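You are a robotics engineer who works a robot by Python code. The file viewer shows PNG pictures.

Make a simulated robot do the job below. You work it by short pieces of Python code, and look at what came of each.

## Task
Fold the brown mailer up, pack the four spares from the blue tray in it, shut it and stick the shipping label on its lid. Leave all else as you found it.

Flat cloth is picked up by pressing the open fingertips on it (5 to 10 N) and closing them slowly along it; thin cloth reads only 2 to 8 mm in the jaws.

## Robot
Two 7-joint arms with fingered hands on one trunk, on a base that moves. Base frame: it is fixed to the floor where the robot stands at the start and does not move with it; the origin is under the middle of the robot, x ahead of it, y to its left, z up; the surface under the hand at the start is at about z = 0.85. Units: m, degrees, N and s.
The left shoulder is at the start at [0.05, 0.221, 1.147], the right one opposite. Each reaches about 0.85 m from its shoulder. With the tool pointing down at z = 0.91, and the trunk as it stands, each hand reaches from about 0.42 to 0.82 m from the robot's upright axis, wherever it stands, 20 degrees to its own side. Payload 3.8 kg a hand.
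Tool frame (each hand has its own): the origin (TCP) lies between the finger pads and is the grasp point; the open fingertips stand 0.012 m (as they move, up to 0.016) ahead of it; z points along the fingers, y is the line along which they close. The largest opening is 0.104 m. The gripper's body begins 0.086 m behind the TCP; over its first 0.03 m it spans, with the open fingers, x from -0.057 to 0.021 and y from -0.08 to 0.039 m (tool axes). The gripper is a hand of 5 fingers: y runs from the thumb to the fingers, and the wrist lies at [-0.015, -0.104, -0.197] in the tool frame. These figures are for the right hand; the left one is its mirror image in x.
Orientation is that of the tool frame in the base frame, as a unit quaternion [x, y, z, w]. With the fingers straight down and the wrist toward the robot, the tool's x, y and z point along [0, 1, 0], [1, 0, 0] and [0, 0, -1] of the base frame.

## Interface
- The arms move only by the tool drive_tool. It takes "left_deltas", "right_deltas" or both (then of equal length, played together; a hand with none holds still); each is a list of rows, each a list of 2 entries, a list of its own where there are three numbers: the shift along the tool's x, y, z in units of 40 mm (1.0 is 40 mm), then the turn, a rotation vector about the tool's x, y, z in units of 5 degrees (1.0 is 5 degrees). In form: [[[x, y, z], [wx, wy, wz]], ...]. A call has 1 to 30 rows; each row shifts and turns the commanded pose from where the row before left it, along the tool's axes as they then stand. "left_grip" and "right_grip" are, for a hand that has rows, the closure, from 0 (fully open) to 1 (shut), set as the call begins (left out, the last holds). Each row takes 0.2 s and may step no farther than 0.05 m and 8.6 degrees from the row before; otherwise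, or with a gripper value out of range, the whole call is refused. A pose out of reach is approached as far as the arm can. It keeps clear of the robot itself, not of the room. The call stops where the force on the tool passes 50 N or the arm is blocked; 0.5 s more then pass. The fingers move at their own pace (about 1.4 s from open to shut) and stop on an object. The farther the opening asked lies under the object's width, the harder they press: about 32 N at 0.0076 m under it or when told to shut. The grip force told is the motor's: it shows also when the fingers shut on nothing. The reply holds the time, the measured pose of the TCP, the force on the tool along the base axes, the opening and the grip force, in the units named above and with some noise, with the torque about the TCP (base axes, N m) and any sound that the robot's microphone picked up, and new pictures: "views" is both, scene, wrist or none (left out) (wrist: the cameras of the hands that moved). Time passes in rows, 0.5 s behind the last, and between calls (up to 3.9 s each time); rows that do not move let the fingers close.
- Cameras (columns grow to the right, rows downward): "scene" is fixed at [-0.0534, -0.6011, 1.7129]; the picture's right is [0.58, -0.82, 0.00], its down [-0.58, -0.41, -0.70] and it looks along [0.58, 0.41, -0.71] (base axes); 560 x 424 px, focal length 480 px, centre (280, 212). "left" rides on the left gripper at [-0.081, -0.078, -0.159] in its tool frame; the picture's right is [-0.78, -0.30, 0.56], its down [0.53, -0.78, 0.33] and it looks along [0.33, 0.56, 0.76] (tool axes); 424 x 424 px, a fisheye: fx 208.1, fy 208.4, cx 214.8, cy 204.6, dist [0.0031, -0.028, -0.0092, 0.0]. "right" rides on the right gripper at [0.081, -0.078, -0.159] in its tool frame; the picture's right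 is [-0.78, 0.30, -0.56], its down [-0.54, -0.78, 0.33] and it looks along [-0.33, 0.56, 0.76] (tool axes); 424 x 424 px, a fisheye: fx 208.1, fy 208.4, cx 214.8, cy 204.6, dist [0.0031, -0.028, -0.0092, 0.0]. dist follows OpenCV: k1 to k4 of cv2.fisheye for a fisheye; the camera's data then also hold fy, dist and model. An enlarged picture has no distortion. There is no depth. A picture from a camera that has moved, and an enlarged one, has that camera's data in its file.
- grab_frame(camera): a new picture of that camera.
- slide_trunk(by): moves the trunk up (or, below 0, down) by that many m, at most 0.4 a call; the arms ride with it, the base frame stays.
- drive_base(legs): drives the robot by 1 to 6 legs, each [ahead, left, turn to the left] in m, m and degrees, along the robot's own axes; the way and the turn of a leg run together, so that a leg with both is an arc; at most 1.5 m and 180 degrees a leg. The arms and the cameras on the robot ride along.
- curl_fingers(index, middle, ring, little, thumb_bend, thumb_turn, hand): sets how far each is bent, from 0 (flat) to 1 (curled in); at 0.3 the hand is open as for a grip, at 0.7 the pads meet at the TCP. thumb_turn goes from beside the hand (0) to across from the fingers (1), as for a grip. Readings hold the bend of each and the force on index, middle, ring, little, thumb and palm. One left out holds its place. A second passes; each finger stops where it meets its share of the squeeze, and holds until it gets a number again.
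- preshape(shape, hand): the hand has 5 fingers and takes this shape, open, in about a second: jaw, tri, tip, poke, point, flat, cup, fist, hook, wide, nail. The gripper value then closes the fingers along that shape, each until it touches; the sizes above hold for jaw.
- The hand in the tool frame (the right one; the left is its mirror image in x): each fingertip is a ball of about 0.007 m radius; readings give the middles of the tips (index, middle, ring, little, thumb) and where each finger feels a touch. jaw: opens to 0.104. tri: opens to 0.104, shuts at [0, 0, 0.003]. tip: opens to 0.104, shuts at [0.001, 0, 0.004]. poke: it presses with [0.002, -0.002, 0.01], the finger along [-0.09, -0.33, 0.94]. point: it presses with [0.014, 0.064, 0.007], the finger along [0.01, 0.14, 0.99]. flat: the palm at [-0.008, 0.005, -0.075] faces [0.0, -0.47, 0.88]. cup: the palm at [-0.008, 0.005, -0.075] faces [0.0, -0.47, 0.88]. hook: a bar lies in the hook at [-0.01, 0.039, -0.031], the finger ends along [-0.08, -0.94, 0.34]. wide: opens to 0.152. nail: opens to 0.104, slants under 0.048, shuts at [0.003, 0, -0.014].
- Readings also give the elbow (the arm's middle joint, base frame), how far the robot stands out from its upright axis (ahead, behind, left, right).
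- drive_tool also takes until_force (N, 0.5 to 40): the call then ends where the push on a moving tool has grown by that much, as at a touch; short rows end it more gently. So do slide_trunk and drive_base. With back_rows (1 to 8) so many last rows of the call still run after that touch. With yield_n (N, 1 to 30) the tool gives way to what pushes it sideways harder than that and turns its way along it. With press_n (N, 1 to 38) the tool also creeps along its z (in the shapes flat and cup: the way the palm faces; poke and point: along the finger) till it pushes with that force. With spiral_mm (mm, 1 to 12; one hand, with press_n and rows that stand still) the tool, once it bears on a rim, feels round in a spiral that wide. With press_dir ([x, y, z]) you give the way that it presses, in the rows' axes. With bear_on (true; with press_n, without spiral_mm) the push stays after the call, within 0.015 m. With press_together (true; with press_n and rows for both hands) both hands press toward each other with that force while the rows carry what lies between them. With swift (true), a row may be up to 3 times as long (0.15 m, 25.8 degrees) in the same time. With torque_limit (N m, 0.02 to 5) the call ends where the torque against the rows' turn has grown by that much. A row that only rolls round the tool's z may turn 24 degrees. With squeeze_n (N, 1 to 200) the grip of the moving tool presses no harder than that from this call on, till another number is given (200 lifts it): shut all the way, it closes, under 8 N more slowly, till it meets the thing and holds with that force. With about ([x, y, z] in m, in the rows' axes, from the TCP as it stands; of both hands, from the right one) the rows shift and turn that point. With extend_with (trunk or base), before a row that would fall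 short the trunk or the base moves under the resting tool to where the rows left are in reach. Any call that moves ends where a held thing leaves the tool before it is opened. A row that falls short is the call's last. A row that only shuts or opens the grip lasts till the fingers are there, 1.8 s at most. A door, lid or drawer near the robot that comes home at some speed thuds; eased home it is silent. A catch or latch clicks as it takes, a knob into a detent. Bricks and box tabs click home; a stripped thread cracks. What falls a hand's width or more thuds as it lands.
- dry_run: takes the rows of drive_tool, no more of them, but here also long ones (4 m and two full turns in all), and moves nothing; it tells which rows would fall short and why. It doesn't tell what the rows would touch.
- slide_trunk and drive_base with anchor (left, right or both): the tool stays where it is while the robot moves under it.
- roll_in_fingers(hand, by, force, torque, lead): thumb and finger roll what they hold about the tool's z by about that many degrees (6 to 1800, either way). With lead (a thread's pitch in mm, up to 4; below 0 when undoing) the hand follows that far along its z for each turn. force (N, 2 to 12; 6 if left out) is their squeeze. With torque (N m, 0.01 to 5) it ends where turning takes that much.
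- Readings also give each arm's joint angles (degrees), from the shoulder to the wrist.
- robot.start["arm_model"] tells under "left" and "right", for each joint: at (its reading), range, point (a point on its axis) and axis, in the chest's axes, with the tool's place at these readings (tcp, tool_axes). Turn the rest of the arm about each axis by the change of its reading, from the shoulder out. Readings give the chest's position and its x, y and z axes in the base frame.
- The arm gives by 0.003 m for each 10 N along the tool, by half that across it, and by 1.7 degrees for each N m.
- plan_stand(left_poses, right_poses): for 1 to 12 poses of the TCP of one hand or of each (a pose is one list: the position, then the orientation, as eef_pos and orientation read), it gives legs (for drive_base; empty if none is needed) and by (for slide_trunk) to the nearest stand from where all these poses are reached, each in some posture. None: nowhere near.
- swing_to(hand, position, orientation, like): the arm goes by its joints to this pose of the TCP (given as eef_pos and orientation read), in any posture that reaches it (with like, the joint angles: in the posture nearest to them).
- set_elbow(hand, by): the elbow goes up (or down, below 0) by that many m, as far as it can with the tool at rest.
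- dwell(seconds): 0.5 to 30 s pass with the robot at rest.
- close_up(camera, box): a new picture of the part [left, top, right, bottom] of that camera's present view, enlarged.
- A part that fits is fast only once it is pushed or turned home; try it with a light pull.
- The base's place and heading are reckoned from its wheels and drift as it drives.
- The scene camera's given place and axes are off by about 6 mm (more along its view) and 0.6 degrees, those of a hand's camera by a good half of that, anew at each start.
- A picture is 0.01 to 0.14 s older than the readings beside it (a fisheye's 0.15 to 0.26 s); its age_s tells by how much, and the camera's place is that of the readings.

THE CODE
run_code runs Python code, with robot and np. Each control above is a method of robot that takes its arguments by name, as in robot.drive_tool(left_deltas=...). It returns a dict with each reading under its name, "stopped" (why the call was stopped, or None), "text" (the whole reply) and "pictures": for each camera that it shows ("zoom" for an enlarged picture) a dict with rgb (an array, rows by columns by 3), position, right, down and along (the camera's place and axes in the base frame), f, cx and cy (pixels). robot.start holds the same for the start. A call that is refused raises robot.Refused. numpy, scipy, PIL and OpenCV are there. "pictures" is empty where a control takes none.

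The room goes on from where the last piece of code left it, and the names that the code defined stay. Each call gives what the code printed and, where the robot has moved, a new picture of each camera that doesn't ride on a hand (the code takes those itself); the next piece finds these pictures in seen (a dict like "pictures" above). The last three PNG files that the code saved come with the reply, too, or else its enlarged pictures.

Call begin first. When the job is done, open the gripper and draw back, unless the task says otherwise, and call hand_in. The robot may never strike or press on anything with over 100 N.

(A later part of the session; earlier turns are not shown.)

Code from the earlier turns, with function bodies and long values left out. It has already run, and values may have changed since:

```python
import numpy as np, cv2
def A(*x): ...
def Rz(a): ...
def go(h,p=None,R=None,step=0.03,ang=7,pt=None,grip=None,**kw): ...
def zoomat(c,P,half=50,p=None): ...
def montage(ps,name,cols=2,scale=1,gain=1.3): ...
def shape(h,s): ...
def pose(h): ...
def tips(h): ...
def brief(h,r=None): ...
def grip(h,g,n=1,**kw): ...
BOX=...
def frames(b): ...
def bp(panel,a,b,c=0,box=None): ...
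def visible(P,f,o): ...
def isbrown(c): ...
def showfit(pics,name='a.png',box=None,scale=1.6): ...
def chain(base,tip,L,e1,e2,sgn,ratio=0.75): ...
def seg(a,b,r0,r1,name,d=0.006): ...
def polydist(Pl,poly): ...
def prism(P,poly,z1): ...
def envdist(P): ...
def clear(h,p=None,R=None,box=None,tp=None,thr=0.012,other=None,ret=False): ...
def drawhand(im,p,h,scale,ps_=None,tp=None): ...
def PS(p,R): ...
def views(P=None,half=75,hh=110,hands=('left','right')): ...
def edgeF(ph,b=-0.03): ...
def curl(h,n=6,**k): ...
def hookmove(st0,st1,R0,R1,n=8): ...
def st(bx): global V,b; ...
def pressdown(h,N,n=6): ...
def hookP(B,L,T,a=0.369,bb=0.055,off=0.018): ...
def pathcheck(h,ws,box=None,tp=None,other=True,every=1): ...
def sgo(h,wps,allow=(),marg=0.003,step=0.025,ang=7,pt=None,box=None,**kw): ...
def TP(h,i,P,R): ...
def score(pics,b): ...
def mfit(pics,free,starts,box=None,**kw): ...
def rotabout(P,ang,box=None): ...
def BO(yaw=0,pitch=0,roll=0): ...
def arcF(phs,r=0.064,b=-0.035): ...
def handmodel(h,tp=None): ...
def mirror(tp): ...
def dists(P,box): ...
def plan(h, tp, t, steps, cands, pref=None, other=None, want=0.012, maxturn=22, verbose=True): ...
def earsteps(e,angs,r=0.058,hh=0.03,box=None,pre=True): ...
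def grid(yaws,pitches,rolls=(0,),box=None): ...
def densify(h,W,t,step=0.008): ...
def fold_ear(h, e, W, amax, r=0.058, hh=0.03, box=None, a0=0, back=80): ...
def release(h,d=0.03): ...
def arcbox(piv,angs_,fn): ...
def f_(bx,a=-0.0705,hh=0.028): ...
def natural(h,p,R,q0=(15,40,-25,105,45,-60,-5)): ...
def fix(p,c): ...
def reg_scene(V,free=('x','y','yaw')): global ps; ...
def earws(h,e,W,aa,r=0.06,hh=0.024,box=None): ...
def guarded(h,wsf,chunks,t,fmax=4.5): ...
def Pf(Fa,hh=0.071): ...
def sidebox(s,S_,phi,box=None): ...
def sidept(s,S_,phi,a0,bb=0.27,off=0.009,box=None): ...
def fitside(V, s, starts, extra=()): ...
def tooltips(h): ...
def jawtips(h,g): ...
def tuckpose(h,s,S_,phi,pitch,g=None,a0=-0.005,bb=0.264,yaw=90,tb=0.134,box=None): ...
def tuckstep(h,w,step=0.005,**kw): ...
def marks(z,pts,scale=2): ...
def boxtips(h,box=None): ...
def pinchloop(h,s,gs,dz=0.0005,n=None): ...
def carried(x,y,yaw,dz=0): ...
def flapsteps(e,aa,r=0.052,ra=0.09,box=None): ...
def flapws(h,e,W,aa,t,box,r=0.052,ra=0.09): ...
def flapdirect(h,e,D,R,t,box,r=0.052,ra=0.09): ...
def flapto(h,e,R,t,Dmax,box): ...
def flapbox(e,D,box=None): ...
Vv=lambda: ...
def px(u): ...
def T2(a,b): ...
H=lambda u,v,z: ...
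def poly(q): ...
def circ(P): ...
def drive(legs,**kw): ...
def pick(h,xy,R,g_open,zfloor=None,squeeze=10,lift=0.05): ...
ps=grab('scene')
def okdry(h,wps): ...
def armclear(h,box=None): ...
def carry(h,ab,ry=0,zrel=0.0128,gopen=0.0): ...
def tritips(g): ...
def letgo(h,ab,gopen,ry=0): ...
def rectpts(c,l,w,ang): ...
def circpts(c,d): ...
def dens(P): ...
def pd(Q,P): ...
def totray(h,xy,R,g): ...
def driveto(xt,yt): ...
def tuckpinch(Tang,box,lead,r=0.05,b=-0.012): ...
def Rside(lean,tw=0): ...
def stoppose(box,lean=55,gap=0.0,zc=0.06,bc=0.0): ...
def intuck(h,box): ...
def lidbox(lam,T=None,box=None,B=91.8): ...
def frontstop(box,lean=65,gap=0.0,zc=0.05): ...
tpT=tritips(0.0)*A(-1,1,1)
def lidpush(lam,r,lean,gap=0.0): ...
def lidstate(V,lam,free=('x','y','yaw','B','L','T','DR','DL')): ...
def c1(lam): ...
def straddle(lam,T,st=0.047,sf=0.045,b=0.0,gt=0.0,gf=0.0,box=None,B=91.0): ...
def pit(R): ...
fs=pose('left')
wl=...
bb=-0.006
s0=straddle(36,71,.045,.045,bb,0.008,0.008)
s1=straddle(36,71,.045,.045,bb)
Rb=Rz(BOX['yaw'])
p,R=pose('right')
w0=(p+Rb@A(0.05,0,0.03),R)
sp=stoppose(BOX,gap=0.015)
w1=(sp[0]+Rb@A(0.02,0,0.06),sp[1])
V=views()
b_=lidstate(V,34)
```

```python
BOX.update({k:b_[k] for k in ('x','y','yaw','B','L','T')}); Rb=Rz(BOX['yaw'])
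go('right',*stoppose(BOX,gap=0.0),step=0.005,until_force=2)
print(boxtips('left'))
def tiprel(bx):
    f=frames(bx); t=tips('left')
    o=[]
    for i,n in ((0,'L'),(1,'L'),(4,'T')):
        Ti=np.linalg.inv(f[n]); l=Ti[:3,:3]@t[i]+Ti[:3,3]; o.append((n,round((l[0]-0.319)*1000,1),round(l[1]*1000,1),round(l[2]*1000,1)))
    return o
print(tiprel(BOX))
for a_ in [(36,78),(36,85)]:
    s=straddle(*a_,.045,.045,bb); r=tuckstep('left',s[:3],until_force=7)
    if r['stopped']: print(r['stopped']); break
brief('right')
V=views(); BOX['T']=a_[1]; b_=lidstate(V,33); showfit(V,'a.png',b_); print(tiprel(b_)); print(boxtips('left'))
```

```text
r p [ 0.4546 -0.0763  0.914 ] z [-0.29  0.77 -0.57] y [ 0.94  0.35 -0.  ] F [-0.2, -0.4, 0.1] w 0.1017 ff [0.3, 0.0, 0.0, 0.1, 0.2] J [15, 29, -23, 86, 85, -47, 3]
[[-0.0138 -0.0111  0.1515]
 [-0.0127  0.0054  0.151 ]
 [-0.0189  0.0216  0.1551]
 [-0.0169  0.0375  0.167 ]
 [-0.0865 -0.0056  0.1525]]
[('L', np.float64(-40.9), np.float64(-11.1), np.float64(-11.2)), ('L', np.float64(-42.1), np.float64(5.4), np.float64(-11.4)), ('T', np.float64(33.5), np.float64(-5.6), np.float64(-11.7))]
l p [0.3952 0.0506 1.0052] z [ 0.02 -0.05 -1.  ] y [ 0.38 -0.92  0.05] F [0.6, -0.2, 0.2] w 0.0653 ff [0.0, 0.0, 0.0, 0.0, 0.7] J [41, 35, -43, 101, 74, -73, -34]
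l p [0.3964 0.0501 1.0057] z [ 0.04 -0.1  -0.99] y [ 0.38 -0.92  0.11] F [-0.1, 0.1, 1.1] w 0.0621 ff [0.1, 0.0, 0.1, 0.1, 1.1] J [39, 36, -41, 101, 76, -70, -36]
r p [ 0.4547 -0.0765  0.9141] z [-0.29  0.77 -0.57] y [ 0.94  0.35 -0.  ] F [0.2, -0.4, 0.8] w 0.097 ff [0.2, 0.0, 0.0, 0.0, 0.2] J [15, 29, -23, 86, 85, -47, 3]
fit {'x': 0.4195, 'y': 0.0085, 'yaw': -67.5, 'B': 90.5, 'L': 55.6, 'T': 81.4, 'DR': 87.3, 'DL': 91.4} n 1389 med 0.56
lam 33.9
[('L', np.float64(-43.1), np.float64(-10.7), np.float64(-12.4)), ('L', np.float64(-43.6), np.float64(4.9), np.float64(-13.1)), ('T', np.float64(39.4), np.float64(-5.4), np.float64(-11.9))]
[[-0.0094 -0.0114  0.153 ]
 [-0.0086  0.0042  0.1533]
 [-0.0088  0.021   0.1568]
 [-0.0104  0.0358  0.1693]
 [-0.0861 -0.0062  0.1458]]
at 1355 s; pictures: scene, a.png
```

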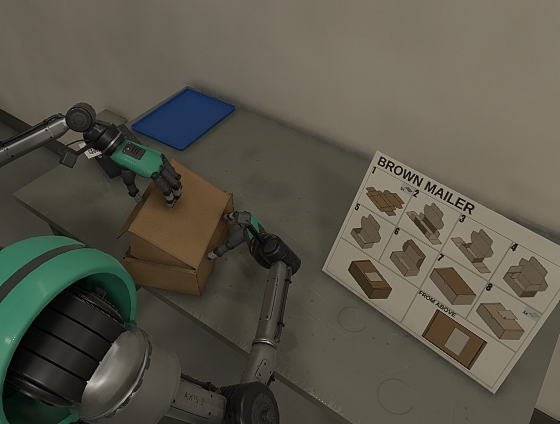

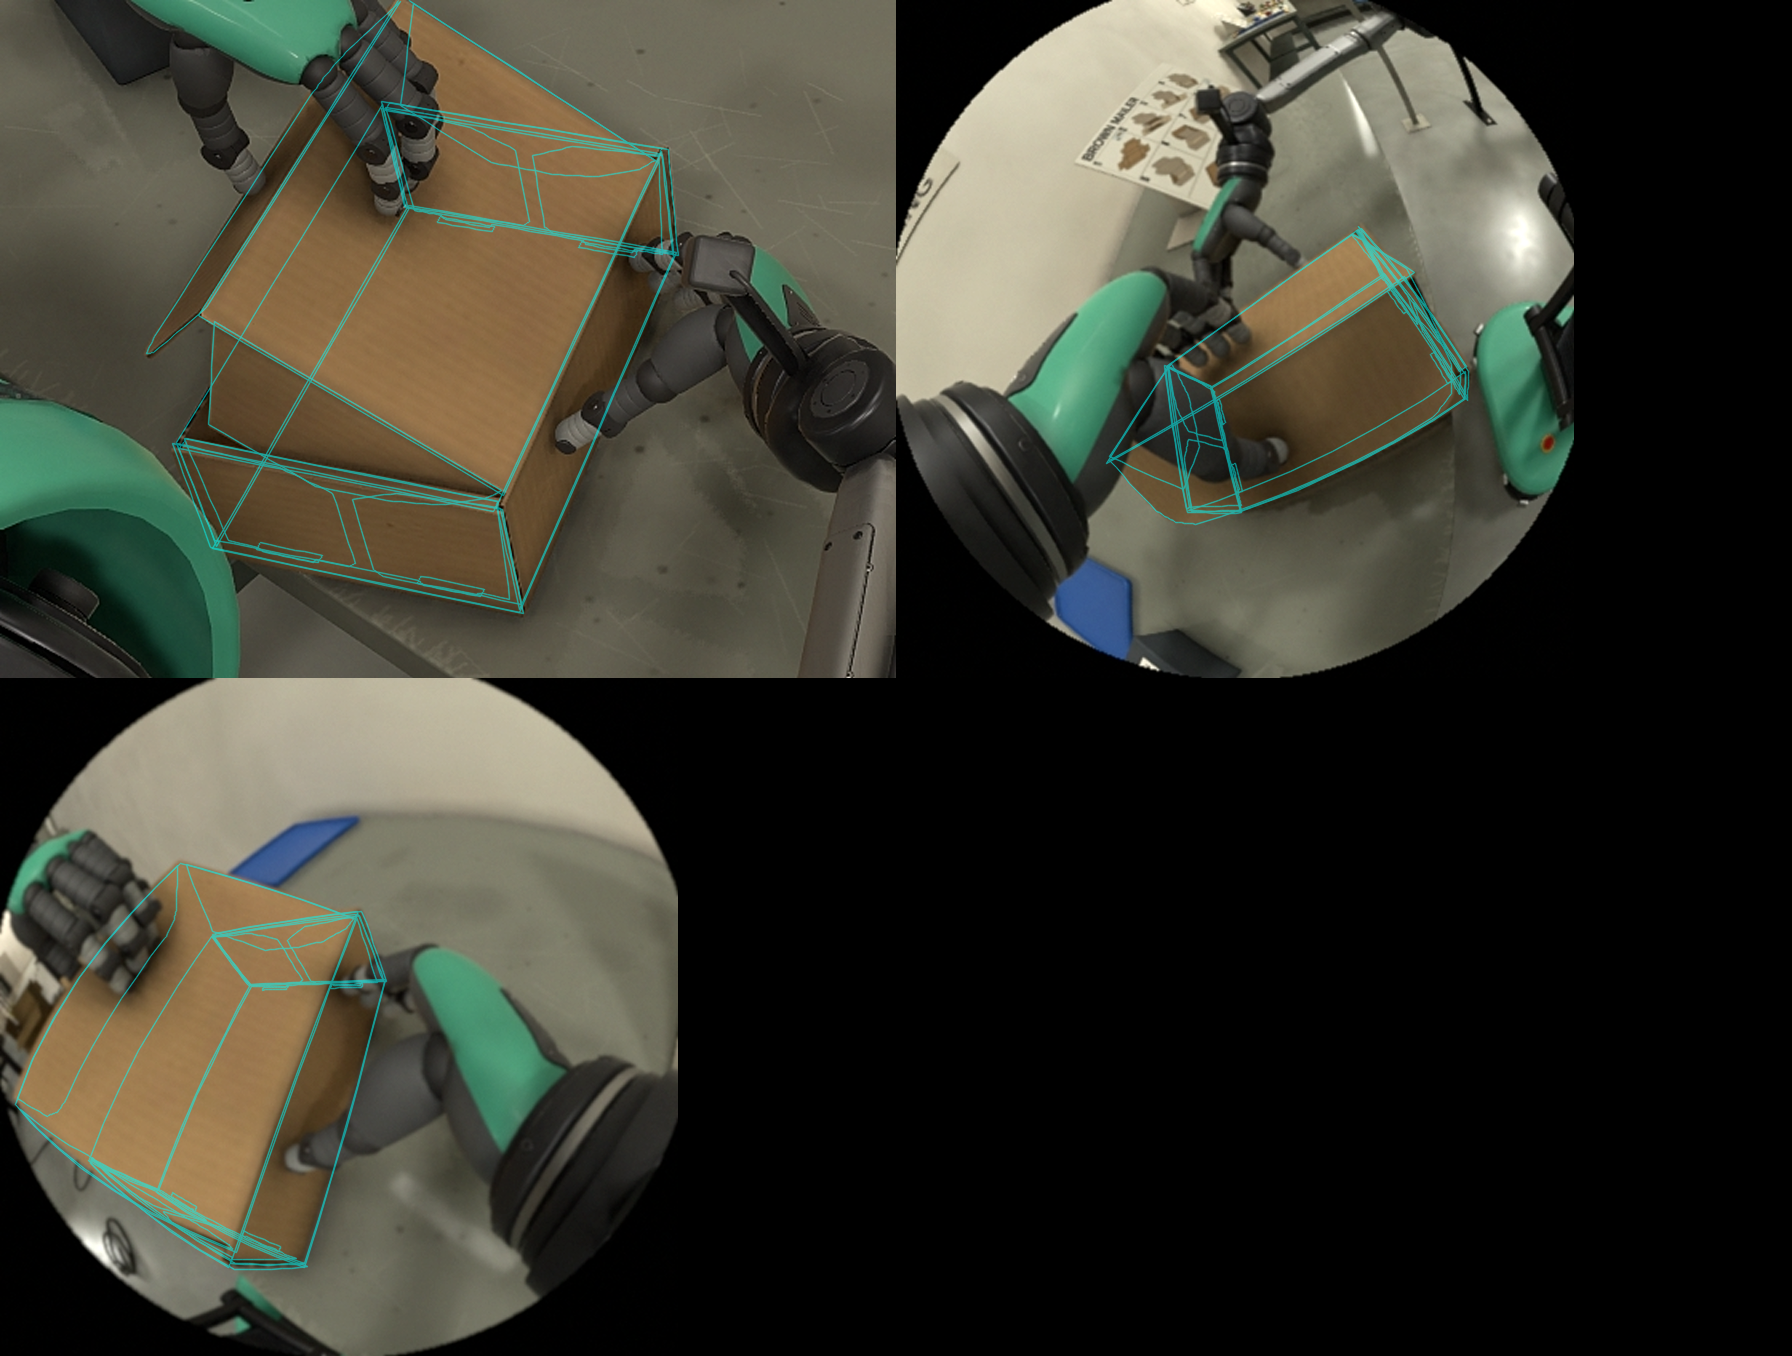

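```python
for a_ in [(36.5,92),(37,99),(37,104)]:
    s=straddle(*a_,.046,.045,bb); r=tuckstep('left',s[:3],until_force=8)
    if r['stopped']: print(r['stopped']); break
brief('right')
V=views(); BOX['T']=a_[1]-3; b_=lidstate(V,34); showfit(V,'a.png',b_); print(tiprel(b_)); print(boxtips('left'))
def tucktip(b):
    f=frames(b); Ti=np.linalg.inv(f['floor']); P=bp('T',0.394,0,-0.002,b); Q=bp('F',-0.161,0,0,b)
    return (Ti[:3,:3]@P+Ti[:3,3]).round(4),(Ti[:3,:3]@Q+Ti[:3,3]).round(4)
print(tucktip(b_))
```

```text
l p [0.3985 0.0466 1.0027] z [ 0.07 -0.16 -0.98] y [ 0.38 -0.91  0.17] F [-0.8, 0.8, 1.6] w 0.0598 ff [0.0, 0.0, 0.0, 0.0, 1.7] J [36, 36, -40, 101, 78, -68, -39]
l p [0.3992 0.0465 1.003 ] z [ 0.08 -0.21 -0.97] y [ 0.37 -0.9   0.23] F [-1.8, 1.0, 2.2] w 0.0565 ff [0.0, 0.1, 0.1, 0.1, 2.4] J [35, 36, -38, 101, 80, -66, -41]
l p [0.3986 0.0448 1.0005] z [ 0.1  -0.24 -0.96] y [ 0.37 -0.89  0.26] F [-0.7, 2.1, 2.7] w 0.055 ff [0.0, 0.0, 0.0, 0.0, 3.0] J [33, 36, -37, 101, 82, -64, -43]
r p [ 0.4557 -0.0774  0.9135] z [-0.28  0.77 -0.57] y [ 0.94  0.34 -0.  ] F [0.2, -2.5, 0.4] w 0.0949 ff [3.0, 0.0, 0.1, 0.0, 0.0] J [14, 29, -23, 86, 85, -46, 3]
fit {'x': 0.4192, 'y': 0.0091, 'yaw': -67.4, 'B': 90.7, 'L': 55.3, 'T': 99.4, 'DR': 88.9, 'DL': 91.4} n 1491 med 0.64
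lam 34.0
[('L', np.float64(-45.1), np.float64(-11.2), np.float64(-13.6)), ('L', np.float64(-45.5), np.float64(5.0), np.float64(-13.4)), ('T', np.float64(39.0), np.float64(-6.1), np.float64(-8.6))]
[[-0.0078 -0.0121  0.153 ]
 [-0.0076  0.0041  0.1526]
 [-0.0084  0.0205  0.1571]
 [-0.0099  0.0366  0.1677]
 [-0.0754 -0.0071  0.1355]]
(array([-0.0836,  0.    ,  0.1   ]), array([-0.0809,  0.    ,  0.0795]))
at 1360 s; pictures: scene, a.png
```

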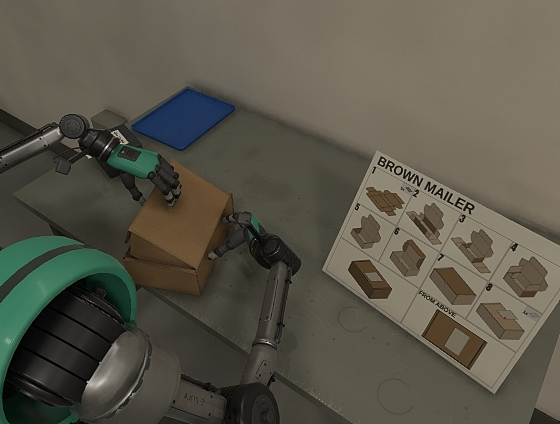

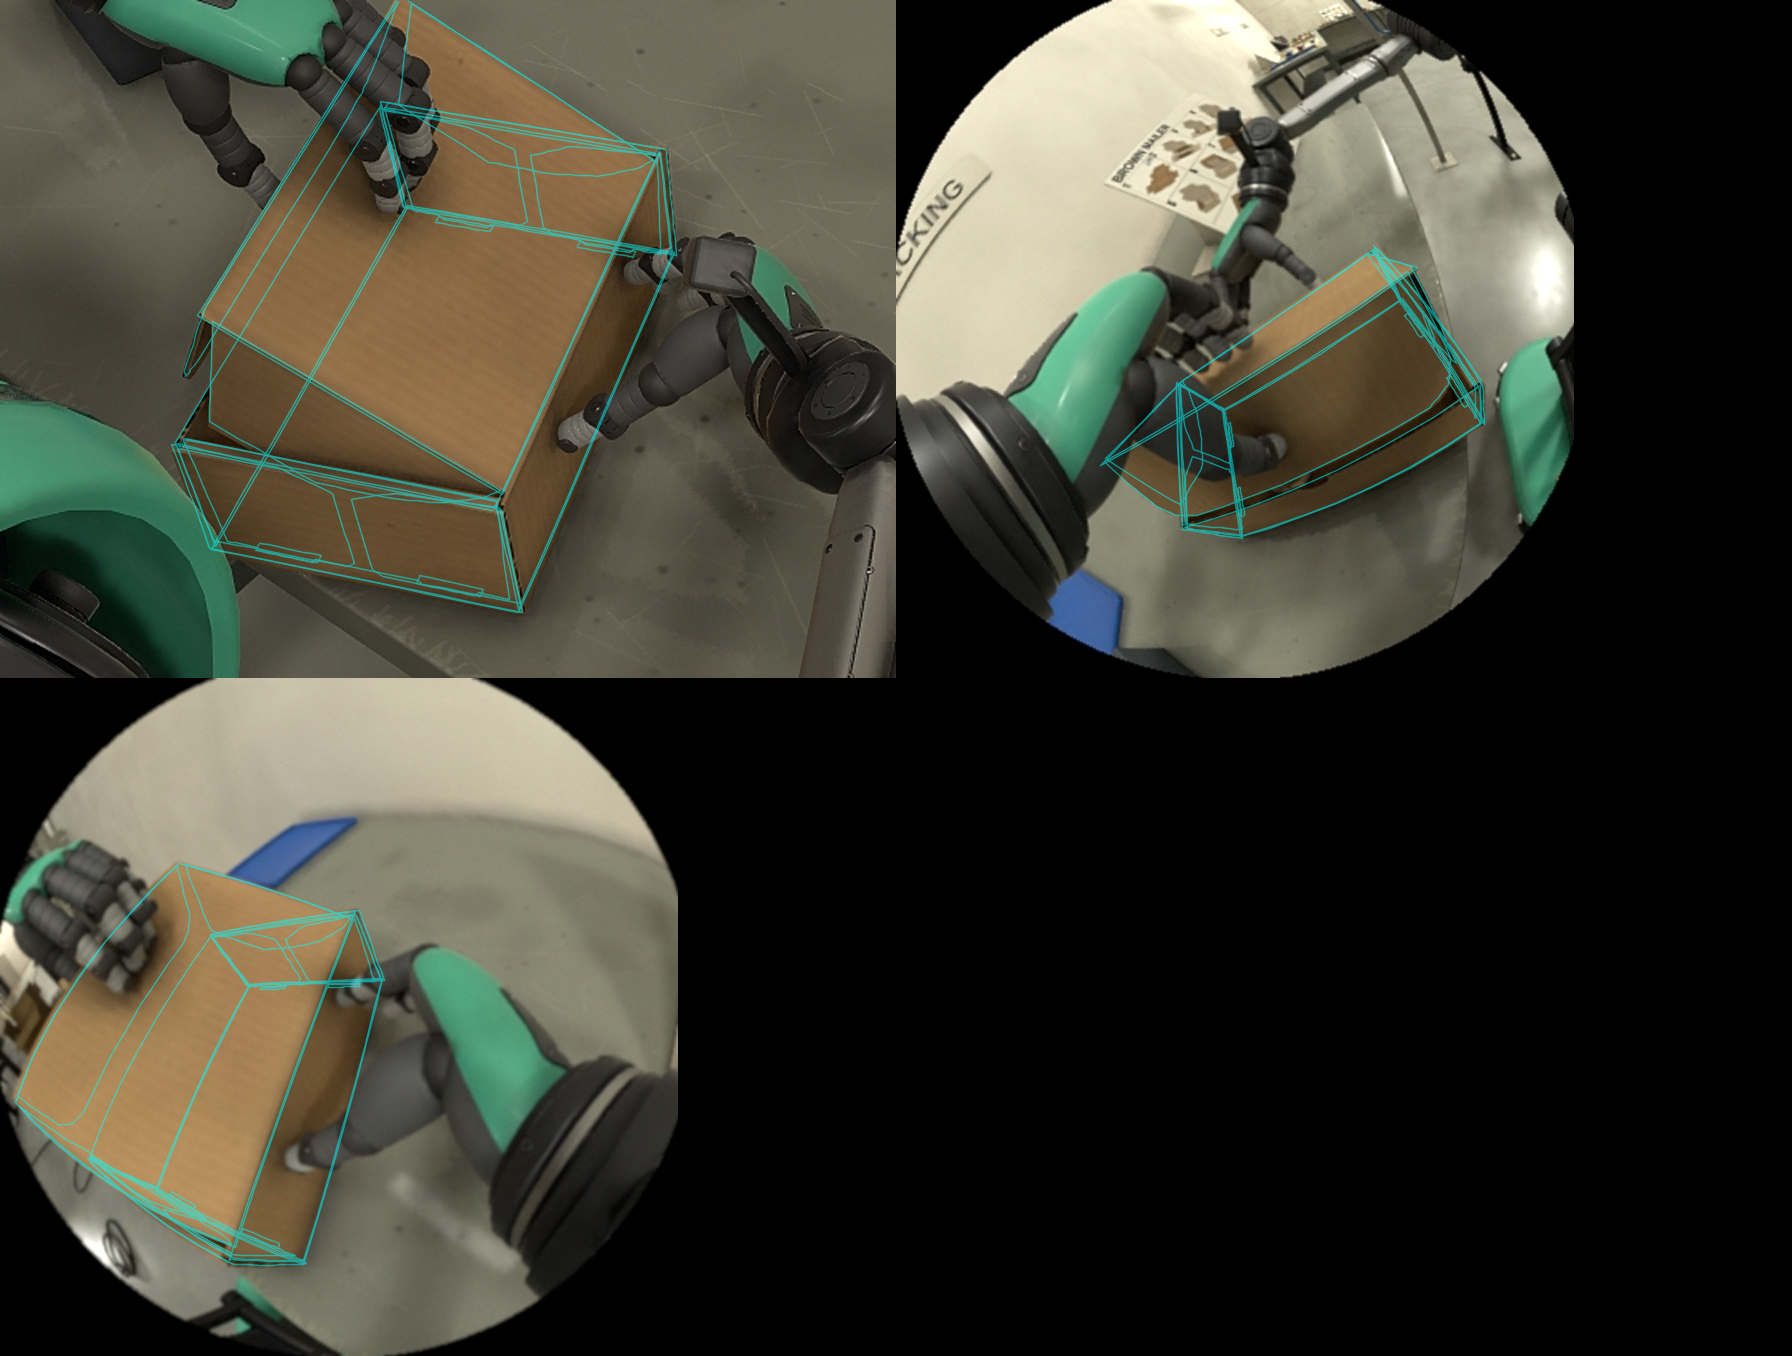

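```python
for a_ in [(36,110),(32.5,110.5)]:
    s=straddle(*a_,.046,.045,bb); r=tuckstep('left',s[:3],until_force=8)
    if r['stopped']: print(r['stopped']); break
brief('right')
V=views(); BOX['T']=105; b_=lidstate(V,30); showfit(V,'a.png',b_); print(tiprel(b_)); print(boxtips('left'))
print(tucktip(b_))
z=zoomat('scene',bp('floor',-0.08,-0.11,0.085),16,ps); z2=zoomat('left',bp('floor',-0.08,-0.06,0.085),45); z3=zoomat('left',bp('floor',-0.08,0.07,0.085),45)
montage([z,z2,z3],'b.png',cols=3,gain=2.0)
```

```text
l p [0.3991 0.0444 0.998 ] z [ 0.13 -0.31 -0.94] y [ 0.36 -0.87  0.34] F [-1.2, 2.1, 2.6] w 0.0514 ff [0.0, 0.1, 0.0, 0.1, 3.0] J [30, 36, -35, 101, 86, -61, -48]
l p [0.3978 0.0483 0.9907] z [ 0.15 -0.36 -0.92] y [ 0.35 -0.85  0.39] F [-2.4, 3.8, 1.1] w 0.0514 ff [0.0, 0.0, 0.0, 0.0, 3.8] J [27, 36, -33, 100, 89, -59, -53]
r p [ 0.4548 -0.079   0.9145] z [-0.28  0.77 -0.57] y [ 0.94  0.35 -0.  ] F [2.2, -2.1, -0.7] w 0.1013 ff [3.0, 0.0, 0.1, 0.1, 0.1] J [15, 29, -23, 86, 85, -46, 3]
fit {'x': 0.42, 'y': 0.0088, 'yaw': -66.7, 'B': 90.7, 'L': 59.7, 'T': 106.1, 'DR': 87.9, 'DL': 91.4} n 1497 med 0.57
lam 29.6
[('L', np.float64(-42.9), np.float64(-11.9), np.float64(-13.9)), ('L', np.float64(-43.7), np.float64(5.8), np.float64(-14.3)), ('T', np.float64(38.3), np.float64(-5.2), np.float64(-10.5))]
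[[-0.0141 -0.0122  0.1476]
 [-0.0135  0.0055  0.1476]
 [-0.0151  0.021   0.1494]
 [-0.0178  0.0376  0.1631]
 [-0.0761 -0.0065  0.1227]]
(array([-0.0764, -0.    ,  0.0849]), array([-0.0809,  0.    ,  0.0795]))
at 1365 s; pictures: scene, a.png, b.png
```

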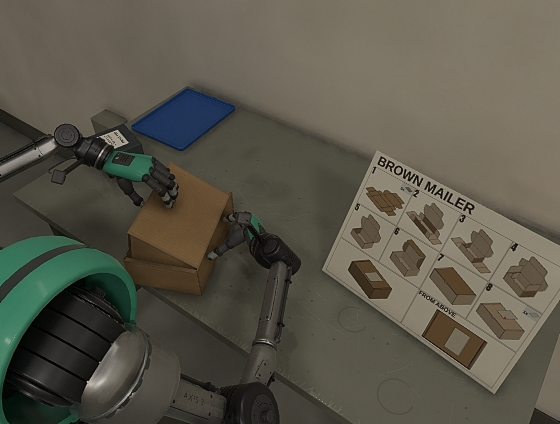

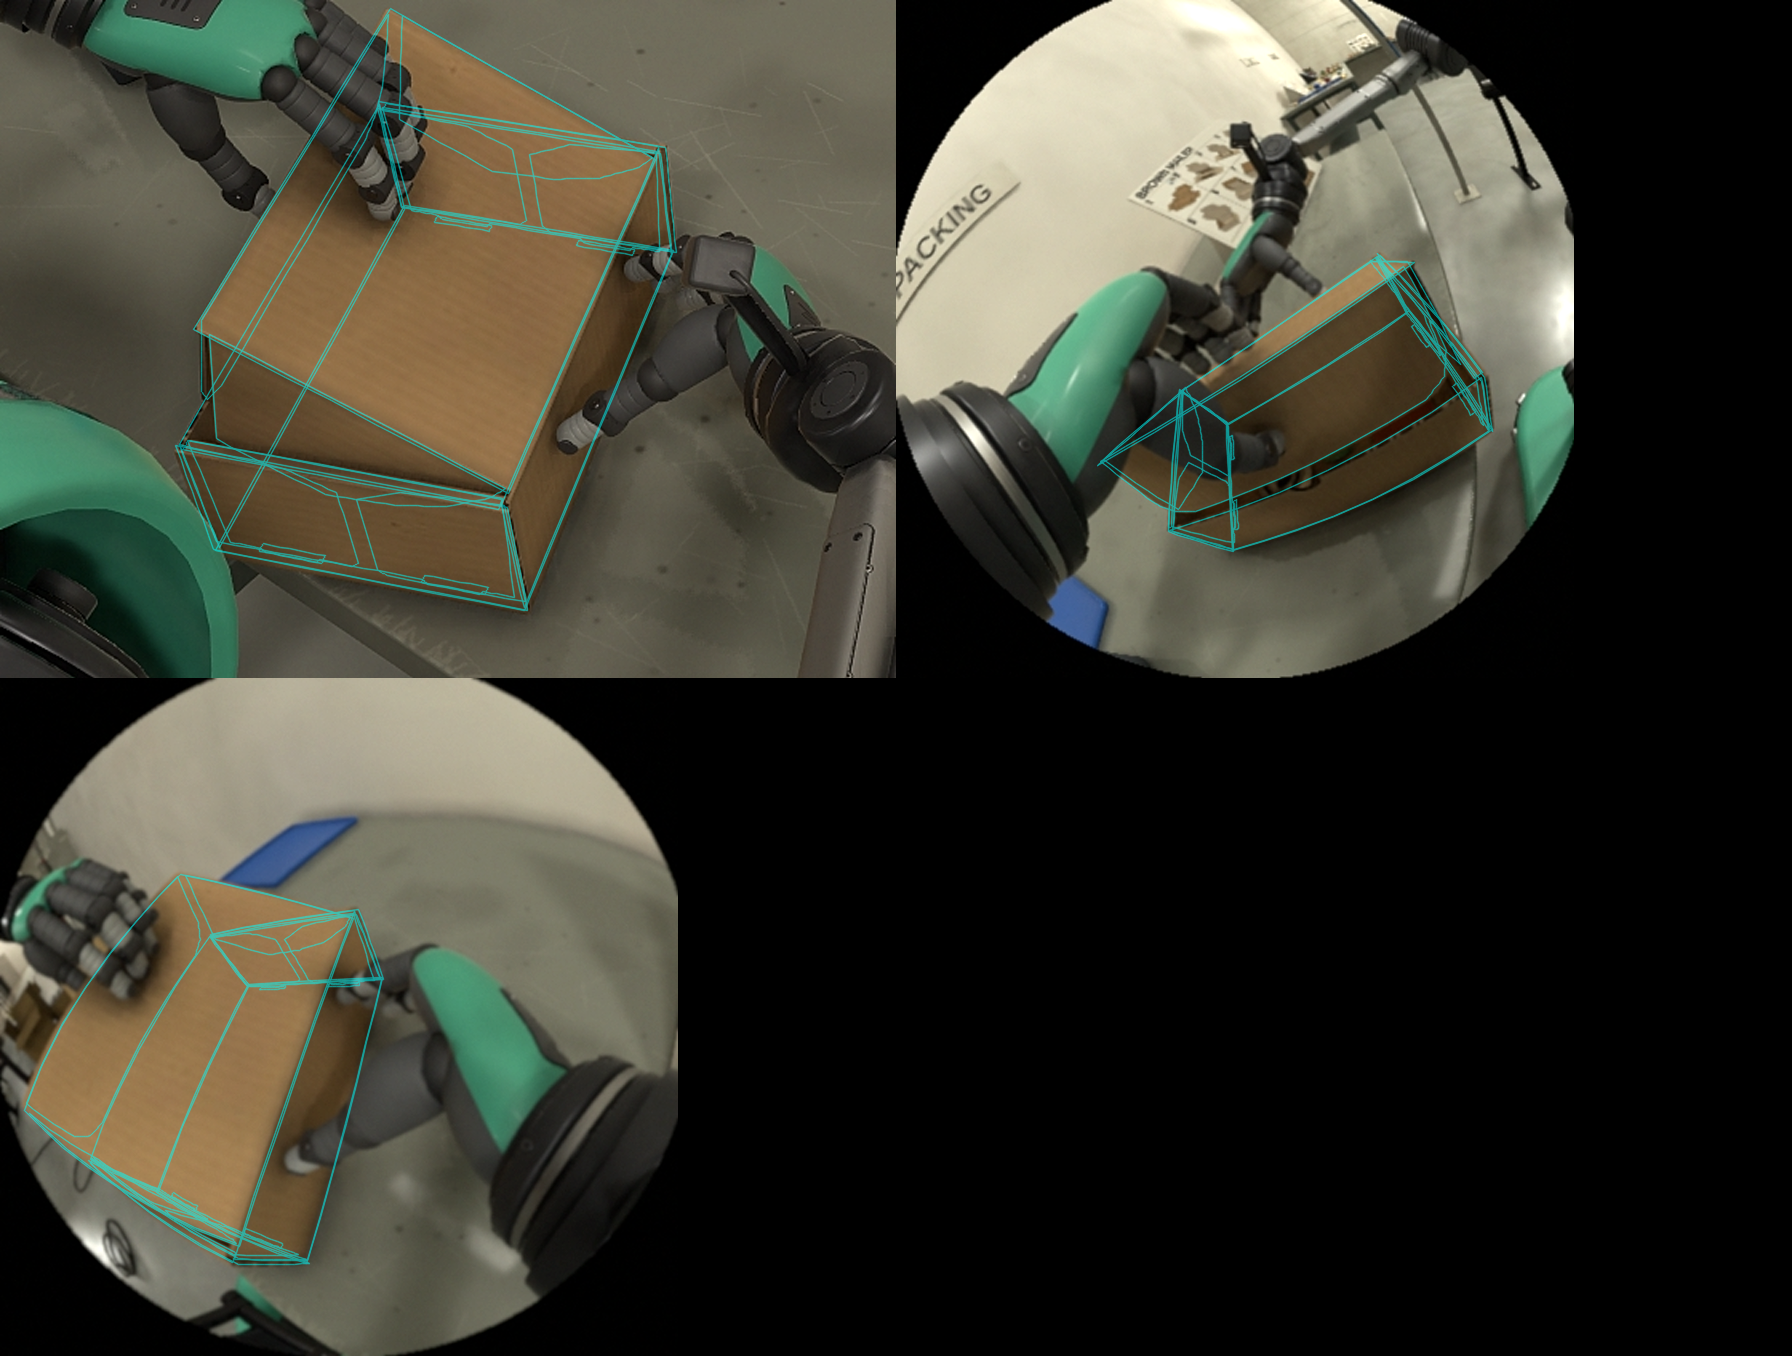

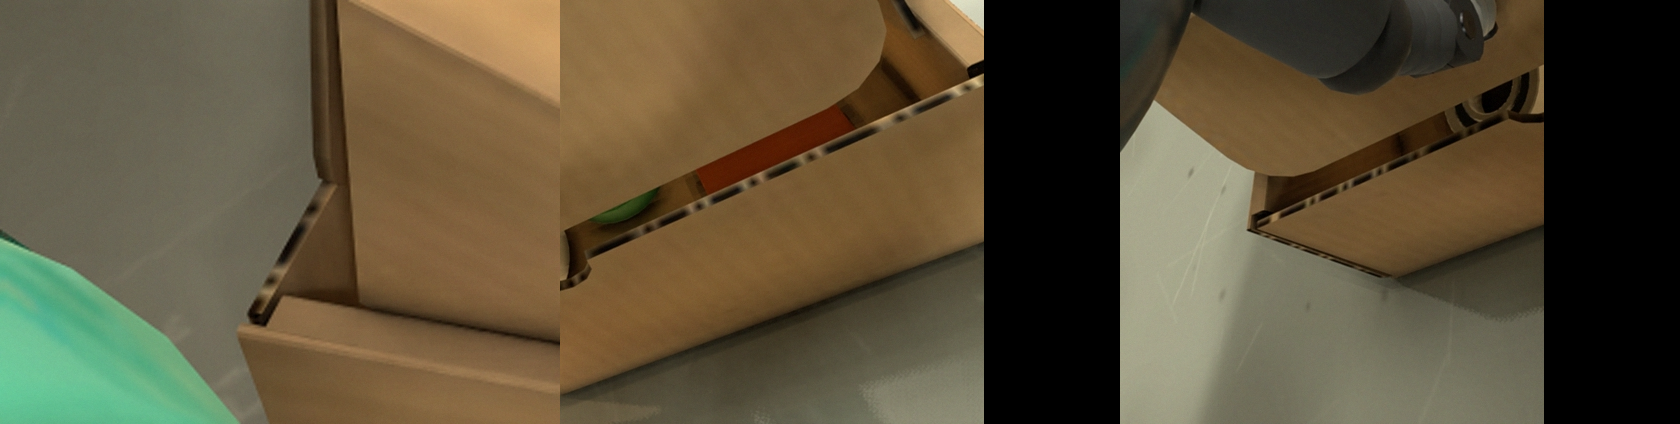

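```python
for a_ in [(29,110.5),(25.5,110)]:
    s=straddle(*a_,.046,.045,bb); r=tuckstep('left',s[:3],until_force=6)
    if r['stopped']: print(r['stopped']); break
brief('right')
V=views(); BOX['T']=105; b_=lidstate(V,22.5); showfit(V,'a.png',b_); print(tiprel(b_)); print(boxtips('left'))
print(tucktip(b_))
z=zoomat('scene',bp('floor',-0.08,-0.11,0.085),16,ps); z2=zoomat('left',bp('floor',-0.08,-0.06,0.085),45); z3=zoomat('left',bp('floor',-0.08,0.07,0.085),45)
montage([z,z2,z3],'b.png',cols=3,gain=2.0)
```

```text
l p [0.3978 0.0493 0.9826] z [ 0.17 -0.41 -0.9 ] y [ 0.34 -0.83  0.44] F [-2.4, 2.4, 2.7] w 0.0498 ff [0.0, 0.0, 0.0, 0.0, 3.9] J [24, 36, -31, 98, 93, -58, -58]
l p [0.3952 0.0525 0.9763] z [ 0.19 -0.46 -0.87] y [ 0.34 -0.8   0.5 ] F [-1.9, 3.8, 1.5] w 0.0506 ff [0.0, 0.0, 0.0, 0.0, 3.7] J [21, 35, -29, 97, 96, -57, -64]
r p [ 0.4555 -0.0782  0.9133] z [-0.28  0.77 -0.57] y [ 0.94  0.35 -0.  ] F [2.3, -2.7, -0.6] w 0.1012 ff [2.5, 0.1, 0.0, 0.0, 0.2] J [15, 29, -23, 86, 85, -46, 3]
fit {'x': 0.4199, 'y': 0.0084, 'yaw': -66.6, 'B': 91.0, 'L': 65.0, 'T': 109.0, 'DR': 88.3, 'DL': 91.4} n 1464 med 0.58
lam 23.9
[('L', np.float64(-43.7), np.float64(-12.2), np.float64(-12.9)), ('L', np.float64(-44.4), np.float64(5.5), np.float64(-13.3)), ('T', np.float64(39.4), np.float64(-5.8), np.float64(-9.1))]
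[[-0.0203 -0.0129  0.1367]
 [-0.0197  0.0048  0.1368]
 [-0.0216  0.0203  0.1384]
 [-0.0259  0.0369  0.1516]
 [-0.0766 -0.0074  0.105 ]]
(array([-0.0727,  0.    ,  0.0689]), array([-0.0809,  0.    ,  0.0795]))
at 1366 s; pictures: scene, a.png, b.png
```

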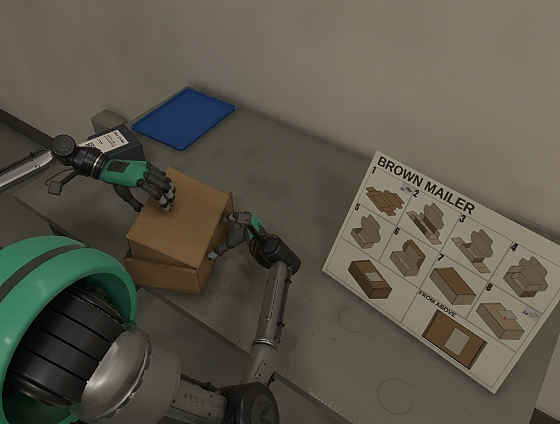

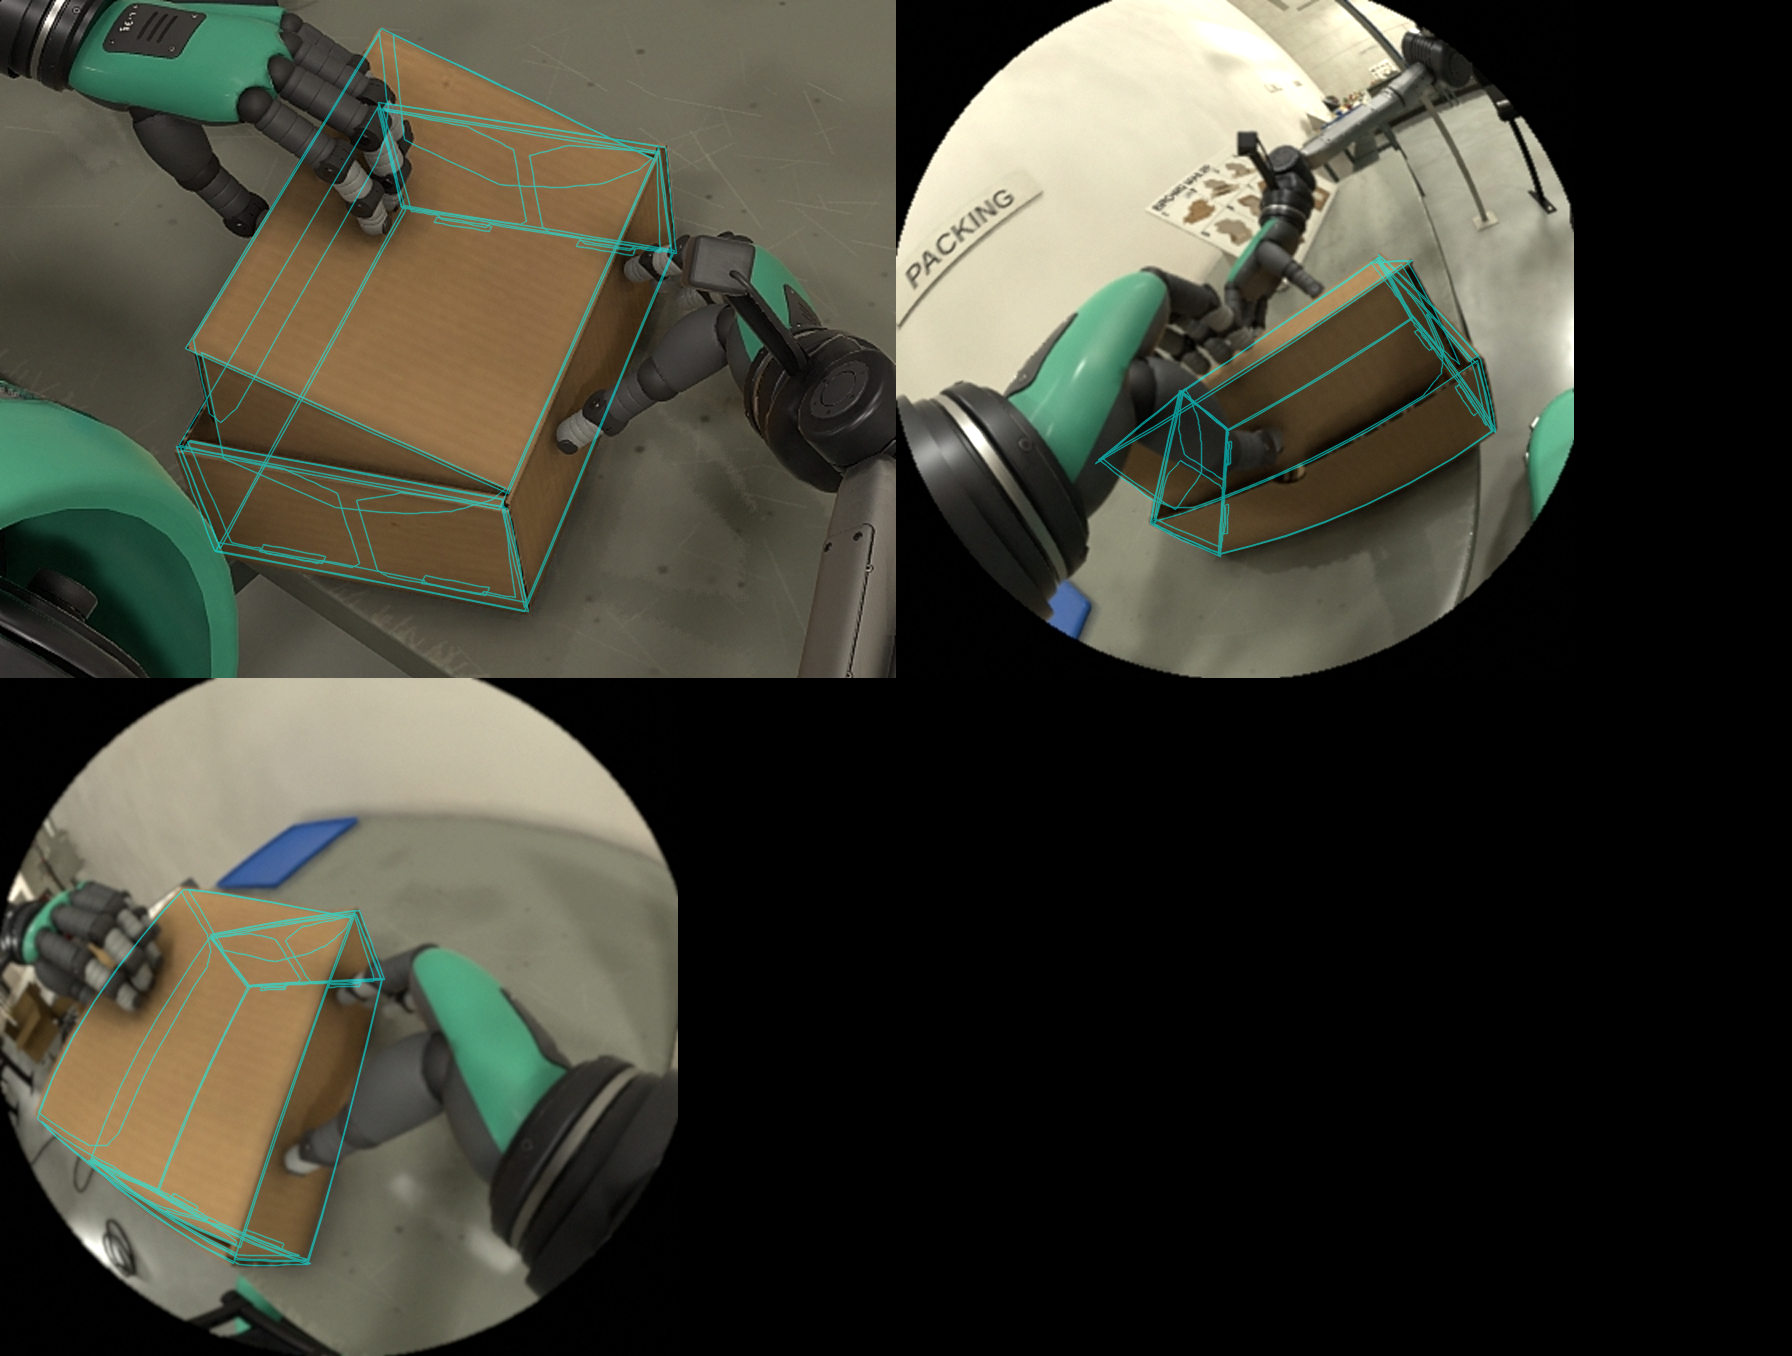

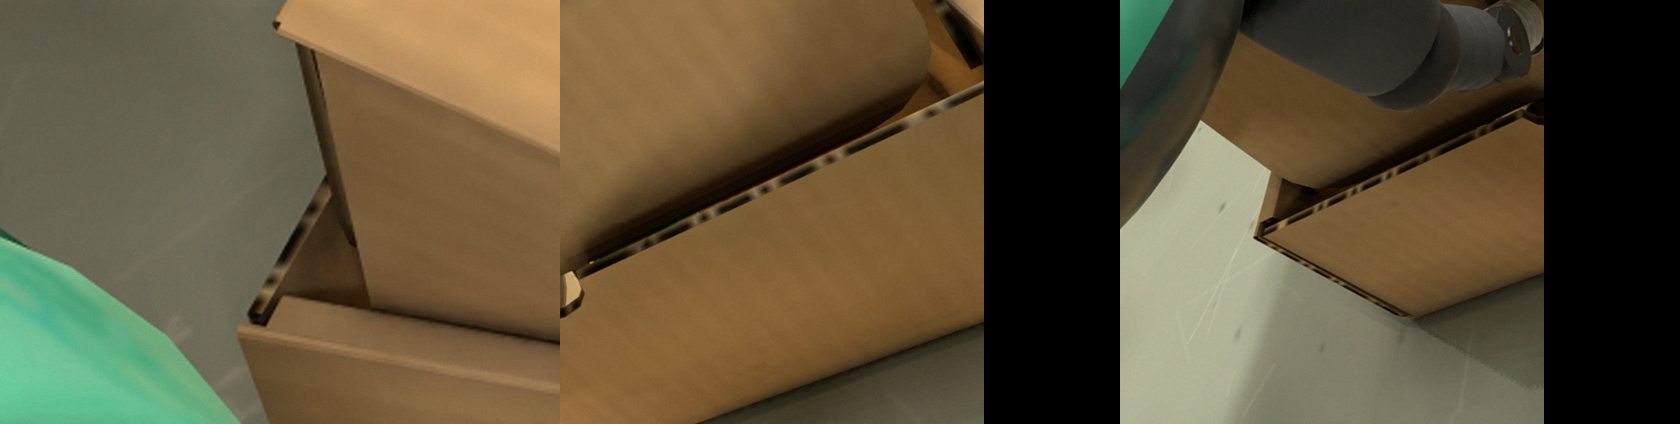

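```python
BOX.update({k:b_[k] for k in ('x','y','yaw')}); Rb=Rz(BOX['yaw'])
for a_ in [(21.5,105),(19,98),(17.5,88)]:
    s=straddle(*a_,.044,.045,bb)
    print(a_,clear('left',s[0],s[1],lidbox(a_[0]-1.5,103),jawtips('left',s[2])))
    r=tuckstep('left',s[:3],until_force=6)
    if r['stopped']: print(r['stopped']); break
brief('right')
V=views(); BOX['T']=100; b_=lidstate(V,16,free=('x','y','yaw','B','L','T','F')); showfit(V,'a.png',b_); print(tiprel(b_)); print(boxtips('left'))
print(tucktip(b_))
z=zoomat('scene',bp('floor',-0.08,-0.11,0.085),16,ps); z2=zoomat('left',bp('floor',-0.08,-0.06,0.085),45); z3=zoomat('left',bp('floor',-0.08,0.07,0.085),45)
montage([z,z2,z3],'b.png',cols=3,gain=2.0)
```

```text
(21.5, 105) F:th3 7 | L:idx3 3,mid3 3,ring3 6 | T:th3 -2
l p [0.3922 0.0555 0.9676] z [ 0.2  -0.46 -0.86] y [ 0.34 -0.79  0.5 ] F [-0.1, 1.8, 2.3] w 0.0514 ff [0.2, 0.0, 0.1, 0.0, 1.9] J [19, 35, -28, 97, 97, -56, -65]
(19, 98) F:th3 3 | L:idx3 3,mid3 3,ring3 6 | T:th3 3
l p [0.3917 0.0571 0.9624] z [ 0.19 -0.45 -0.87] y [ 0.34 -0.8   0.49] F [-0.1, -0.4, 2.5] w 0.0558 ff [1.3, 0.9, 0.0, 0.0, 0.0] J [20, 36, -28, 96, 96, -57, -65]
(17.5, 88) F:th3 7 | L:idx3 3,mid3 3,ring3 6 | T:th3 10
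l p [0.3885 0.0616 0.961 ] z [ 0.17 -0.4  -0.9 ] y [ 0.35 -0.83  0.44] F [1.3, -0.1, 2.1] w 0.061 ff [0.7, 1.6, 0.0, 0.0, 0.0] J [22, 38, -31, 98, 94, -56, -62]
r p [ 0.455  -0.078   0.9132] z [-0.29  0.77 -0.57] y [ 0.94  0.35 -0.  ] F [1.0, -0.8, 0.3] w 0.1011 ff [1.4, 0.1, 0.0, 0.0, 0.1] J [15, 29, -23, 86, 85, -46, 3]
fit {'x': 0.4193, 'y': 0.0103, 'yaw': -66.5, 'B': 90.5, 'L': 71.2, 'T': 100.7, 'F': 87.7} n 1435 med 0.65
lam 18.3
[('L', np.float64(-47.2), np.float64(-11.9), np.float64(-9.4)), ('L', np.float64(-47.6), np.float64(2.6), np.float64(-9.4)), ('T', np.float64(42.7), np.float64(-7.3), np.float64(-18.0))]
[[-0.0247 -0.0118  0.1222]
 [-0.0244  0.0027  0.1221]
 [-0.0271  0.0204  0.1252]
 [-0.0315  0.0344  0.1366]
 [-0.0946 -0.0074  0.089 ]]
(array([-0.0811, -0.    ,  0.0549]), array([-0.0828,  0.    ,  0.0795]))
at 1369 s; pictures: scene, a.png, b.png
```

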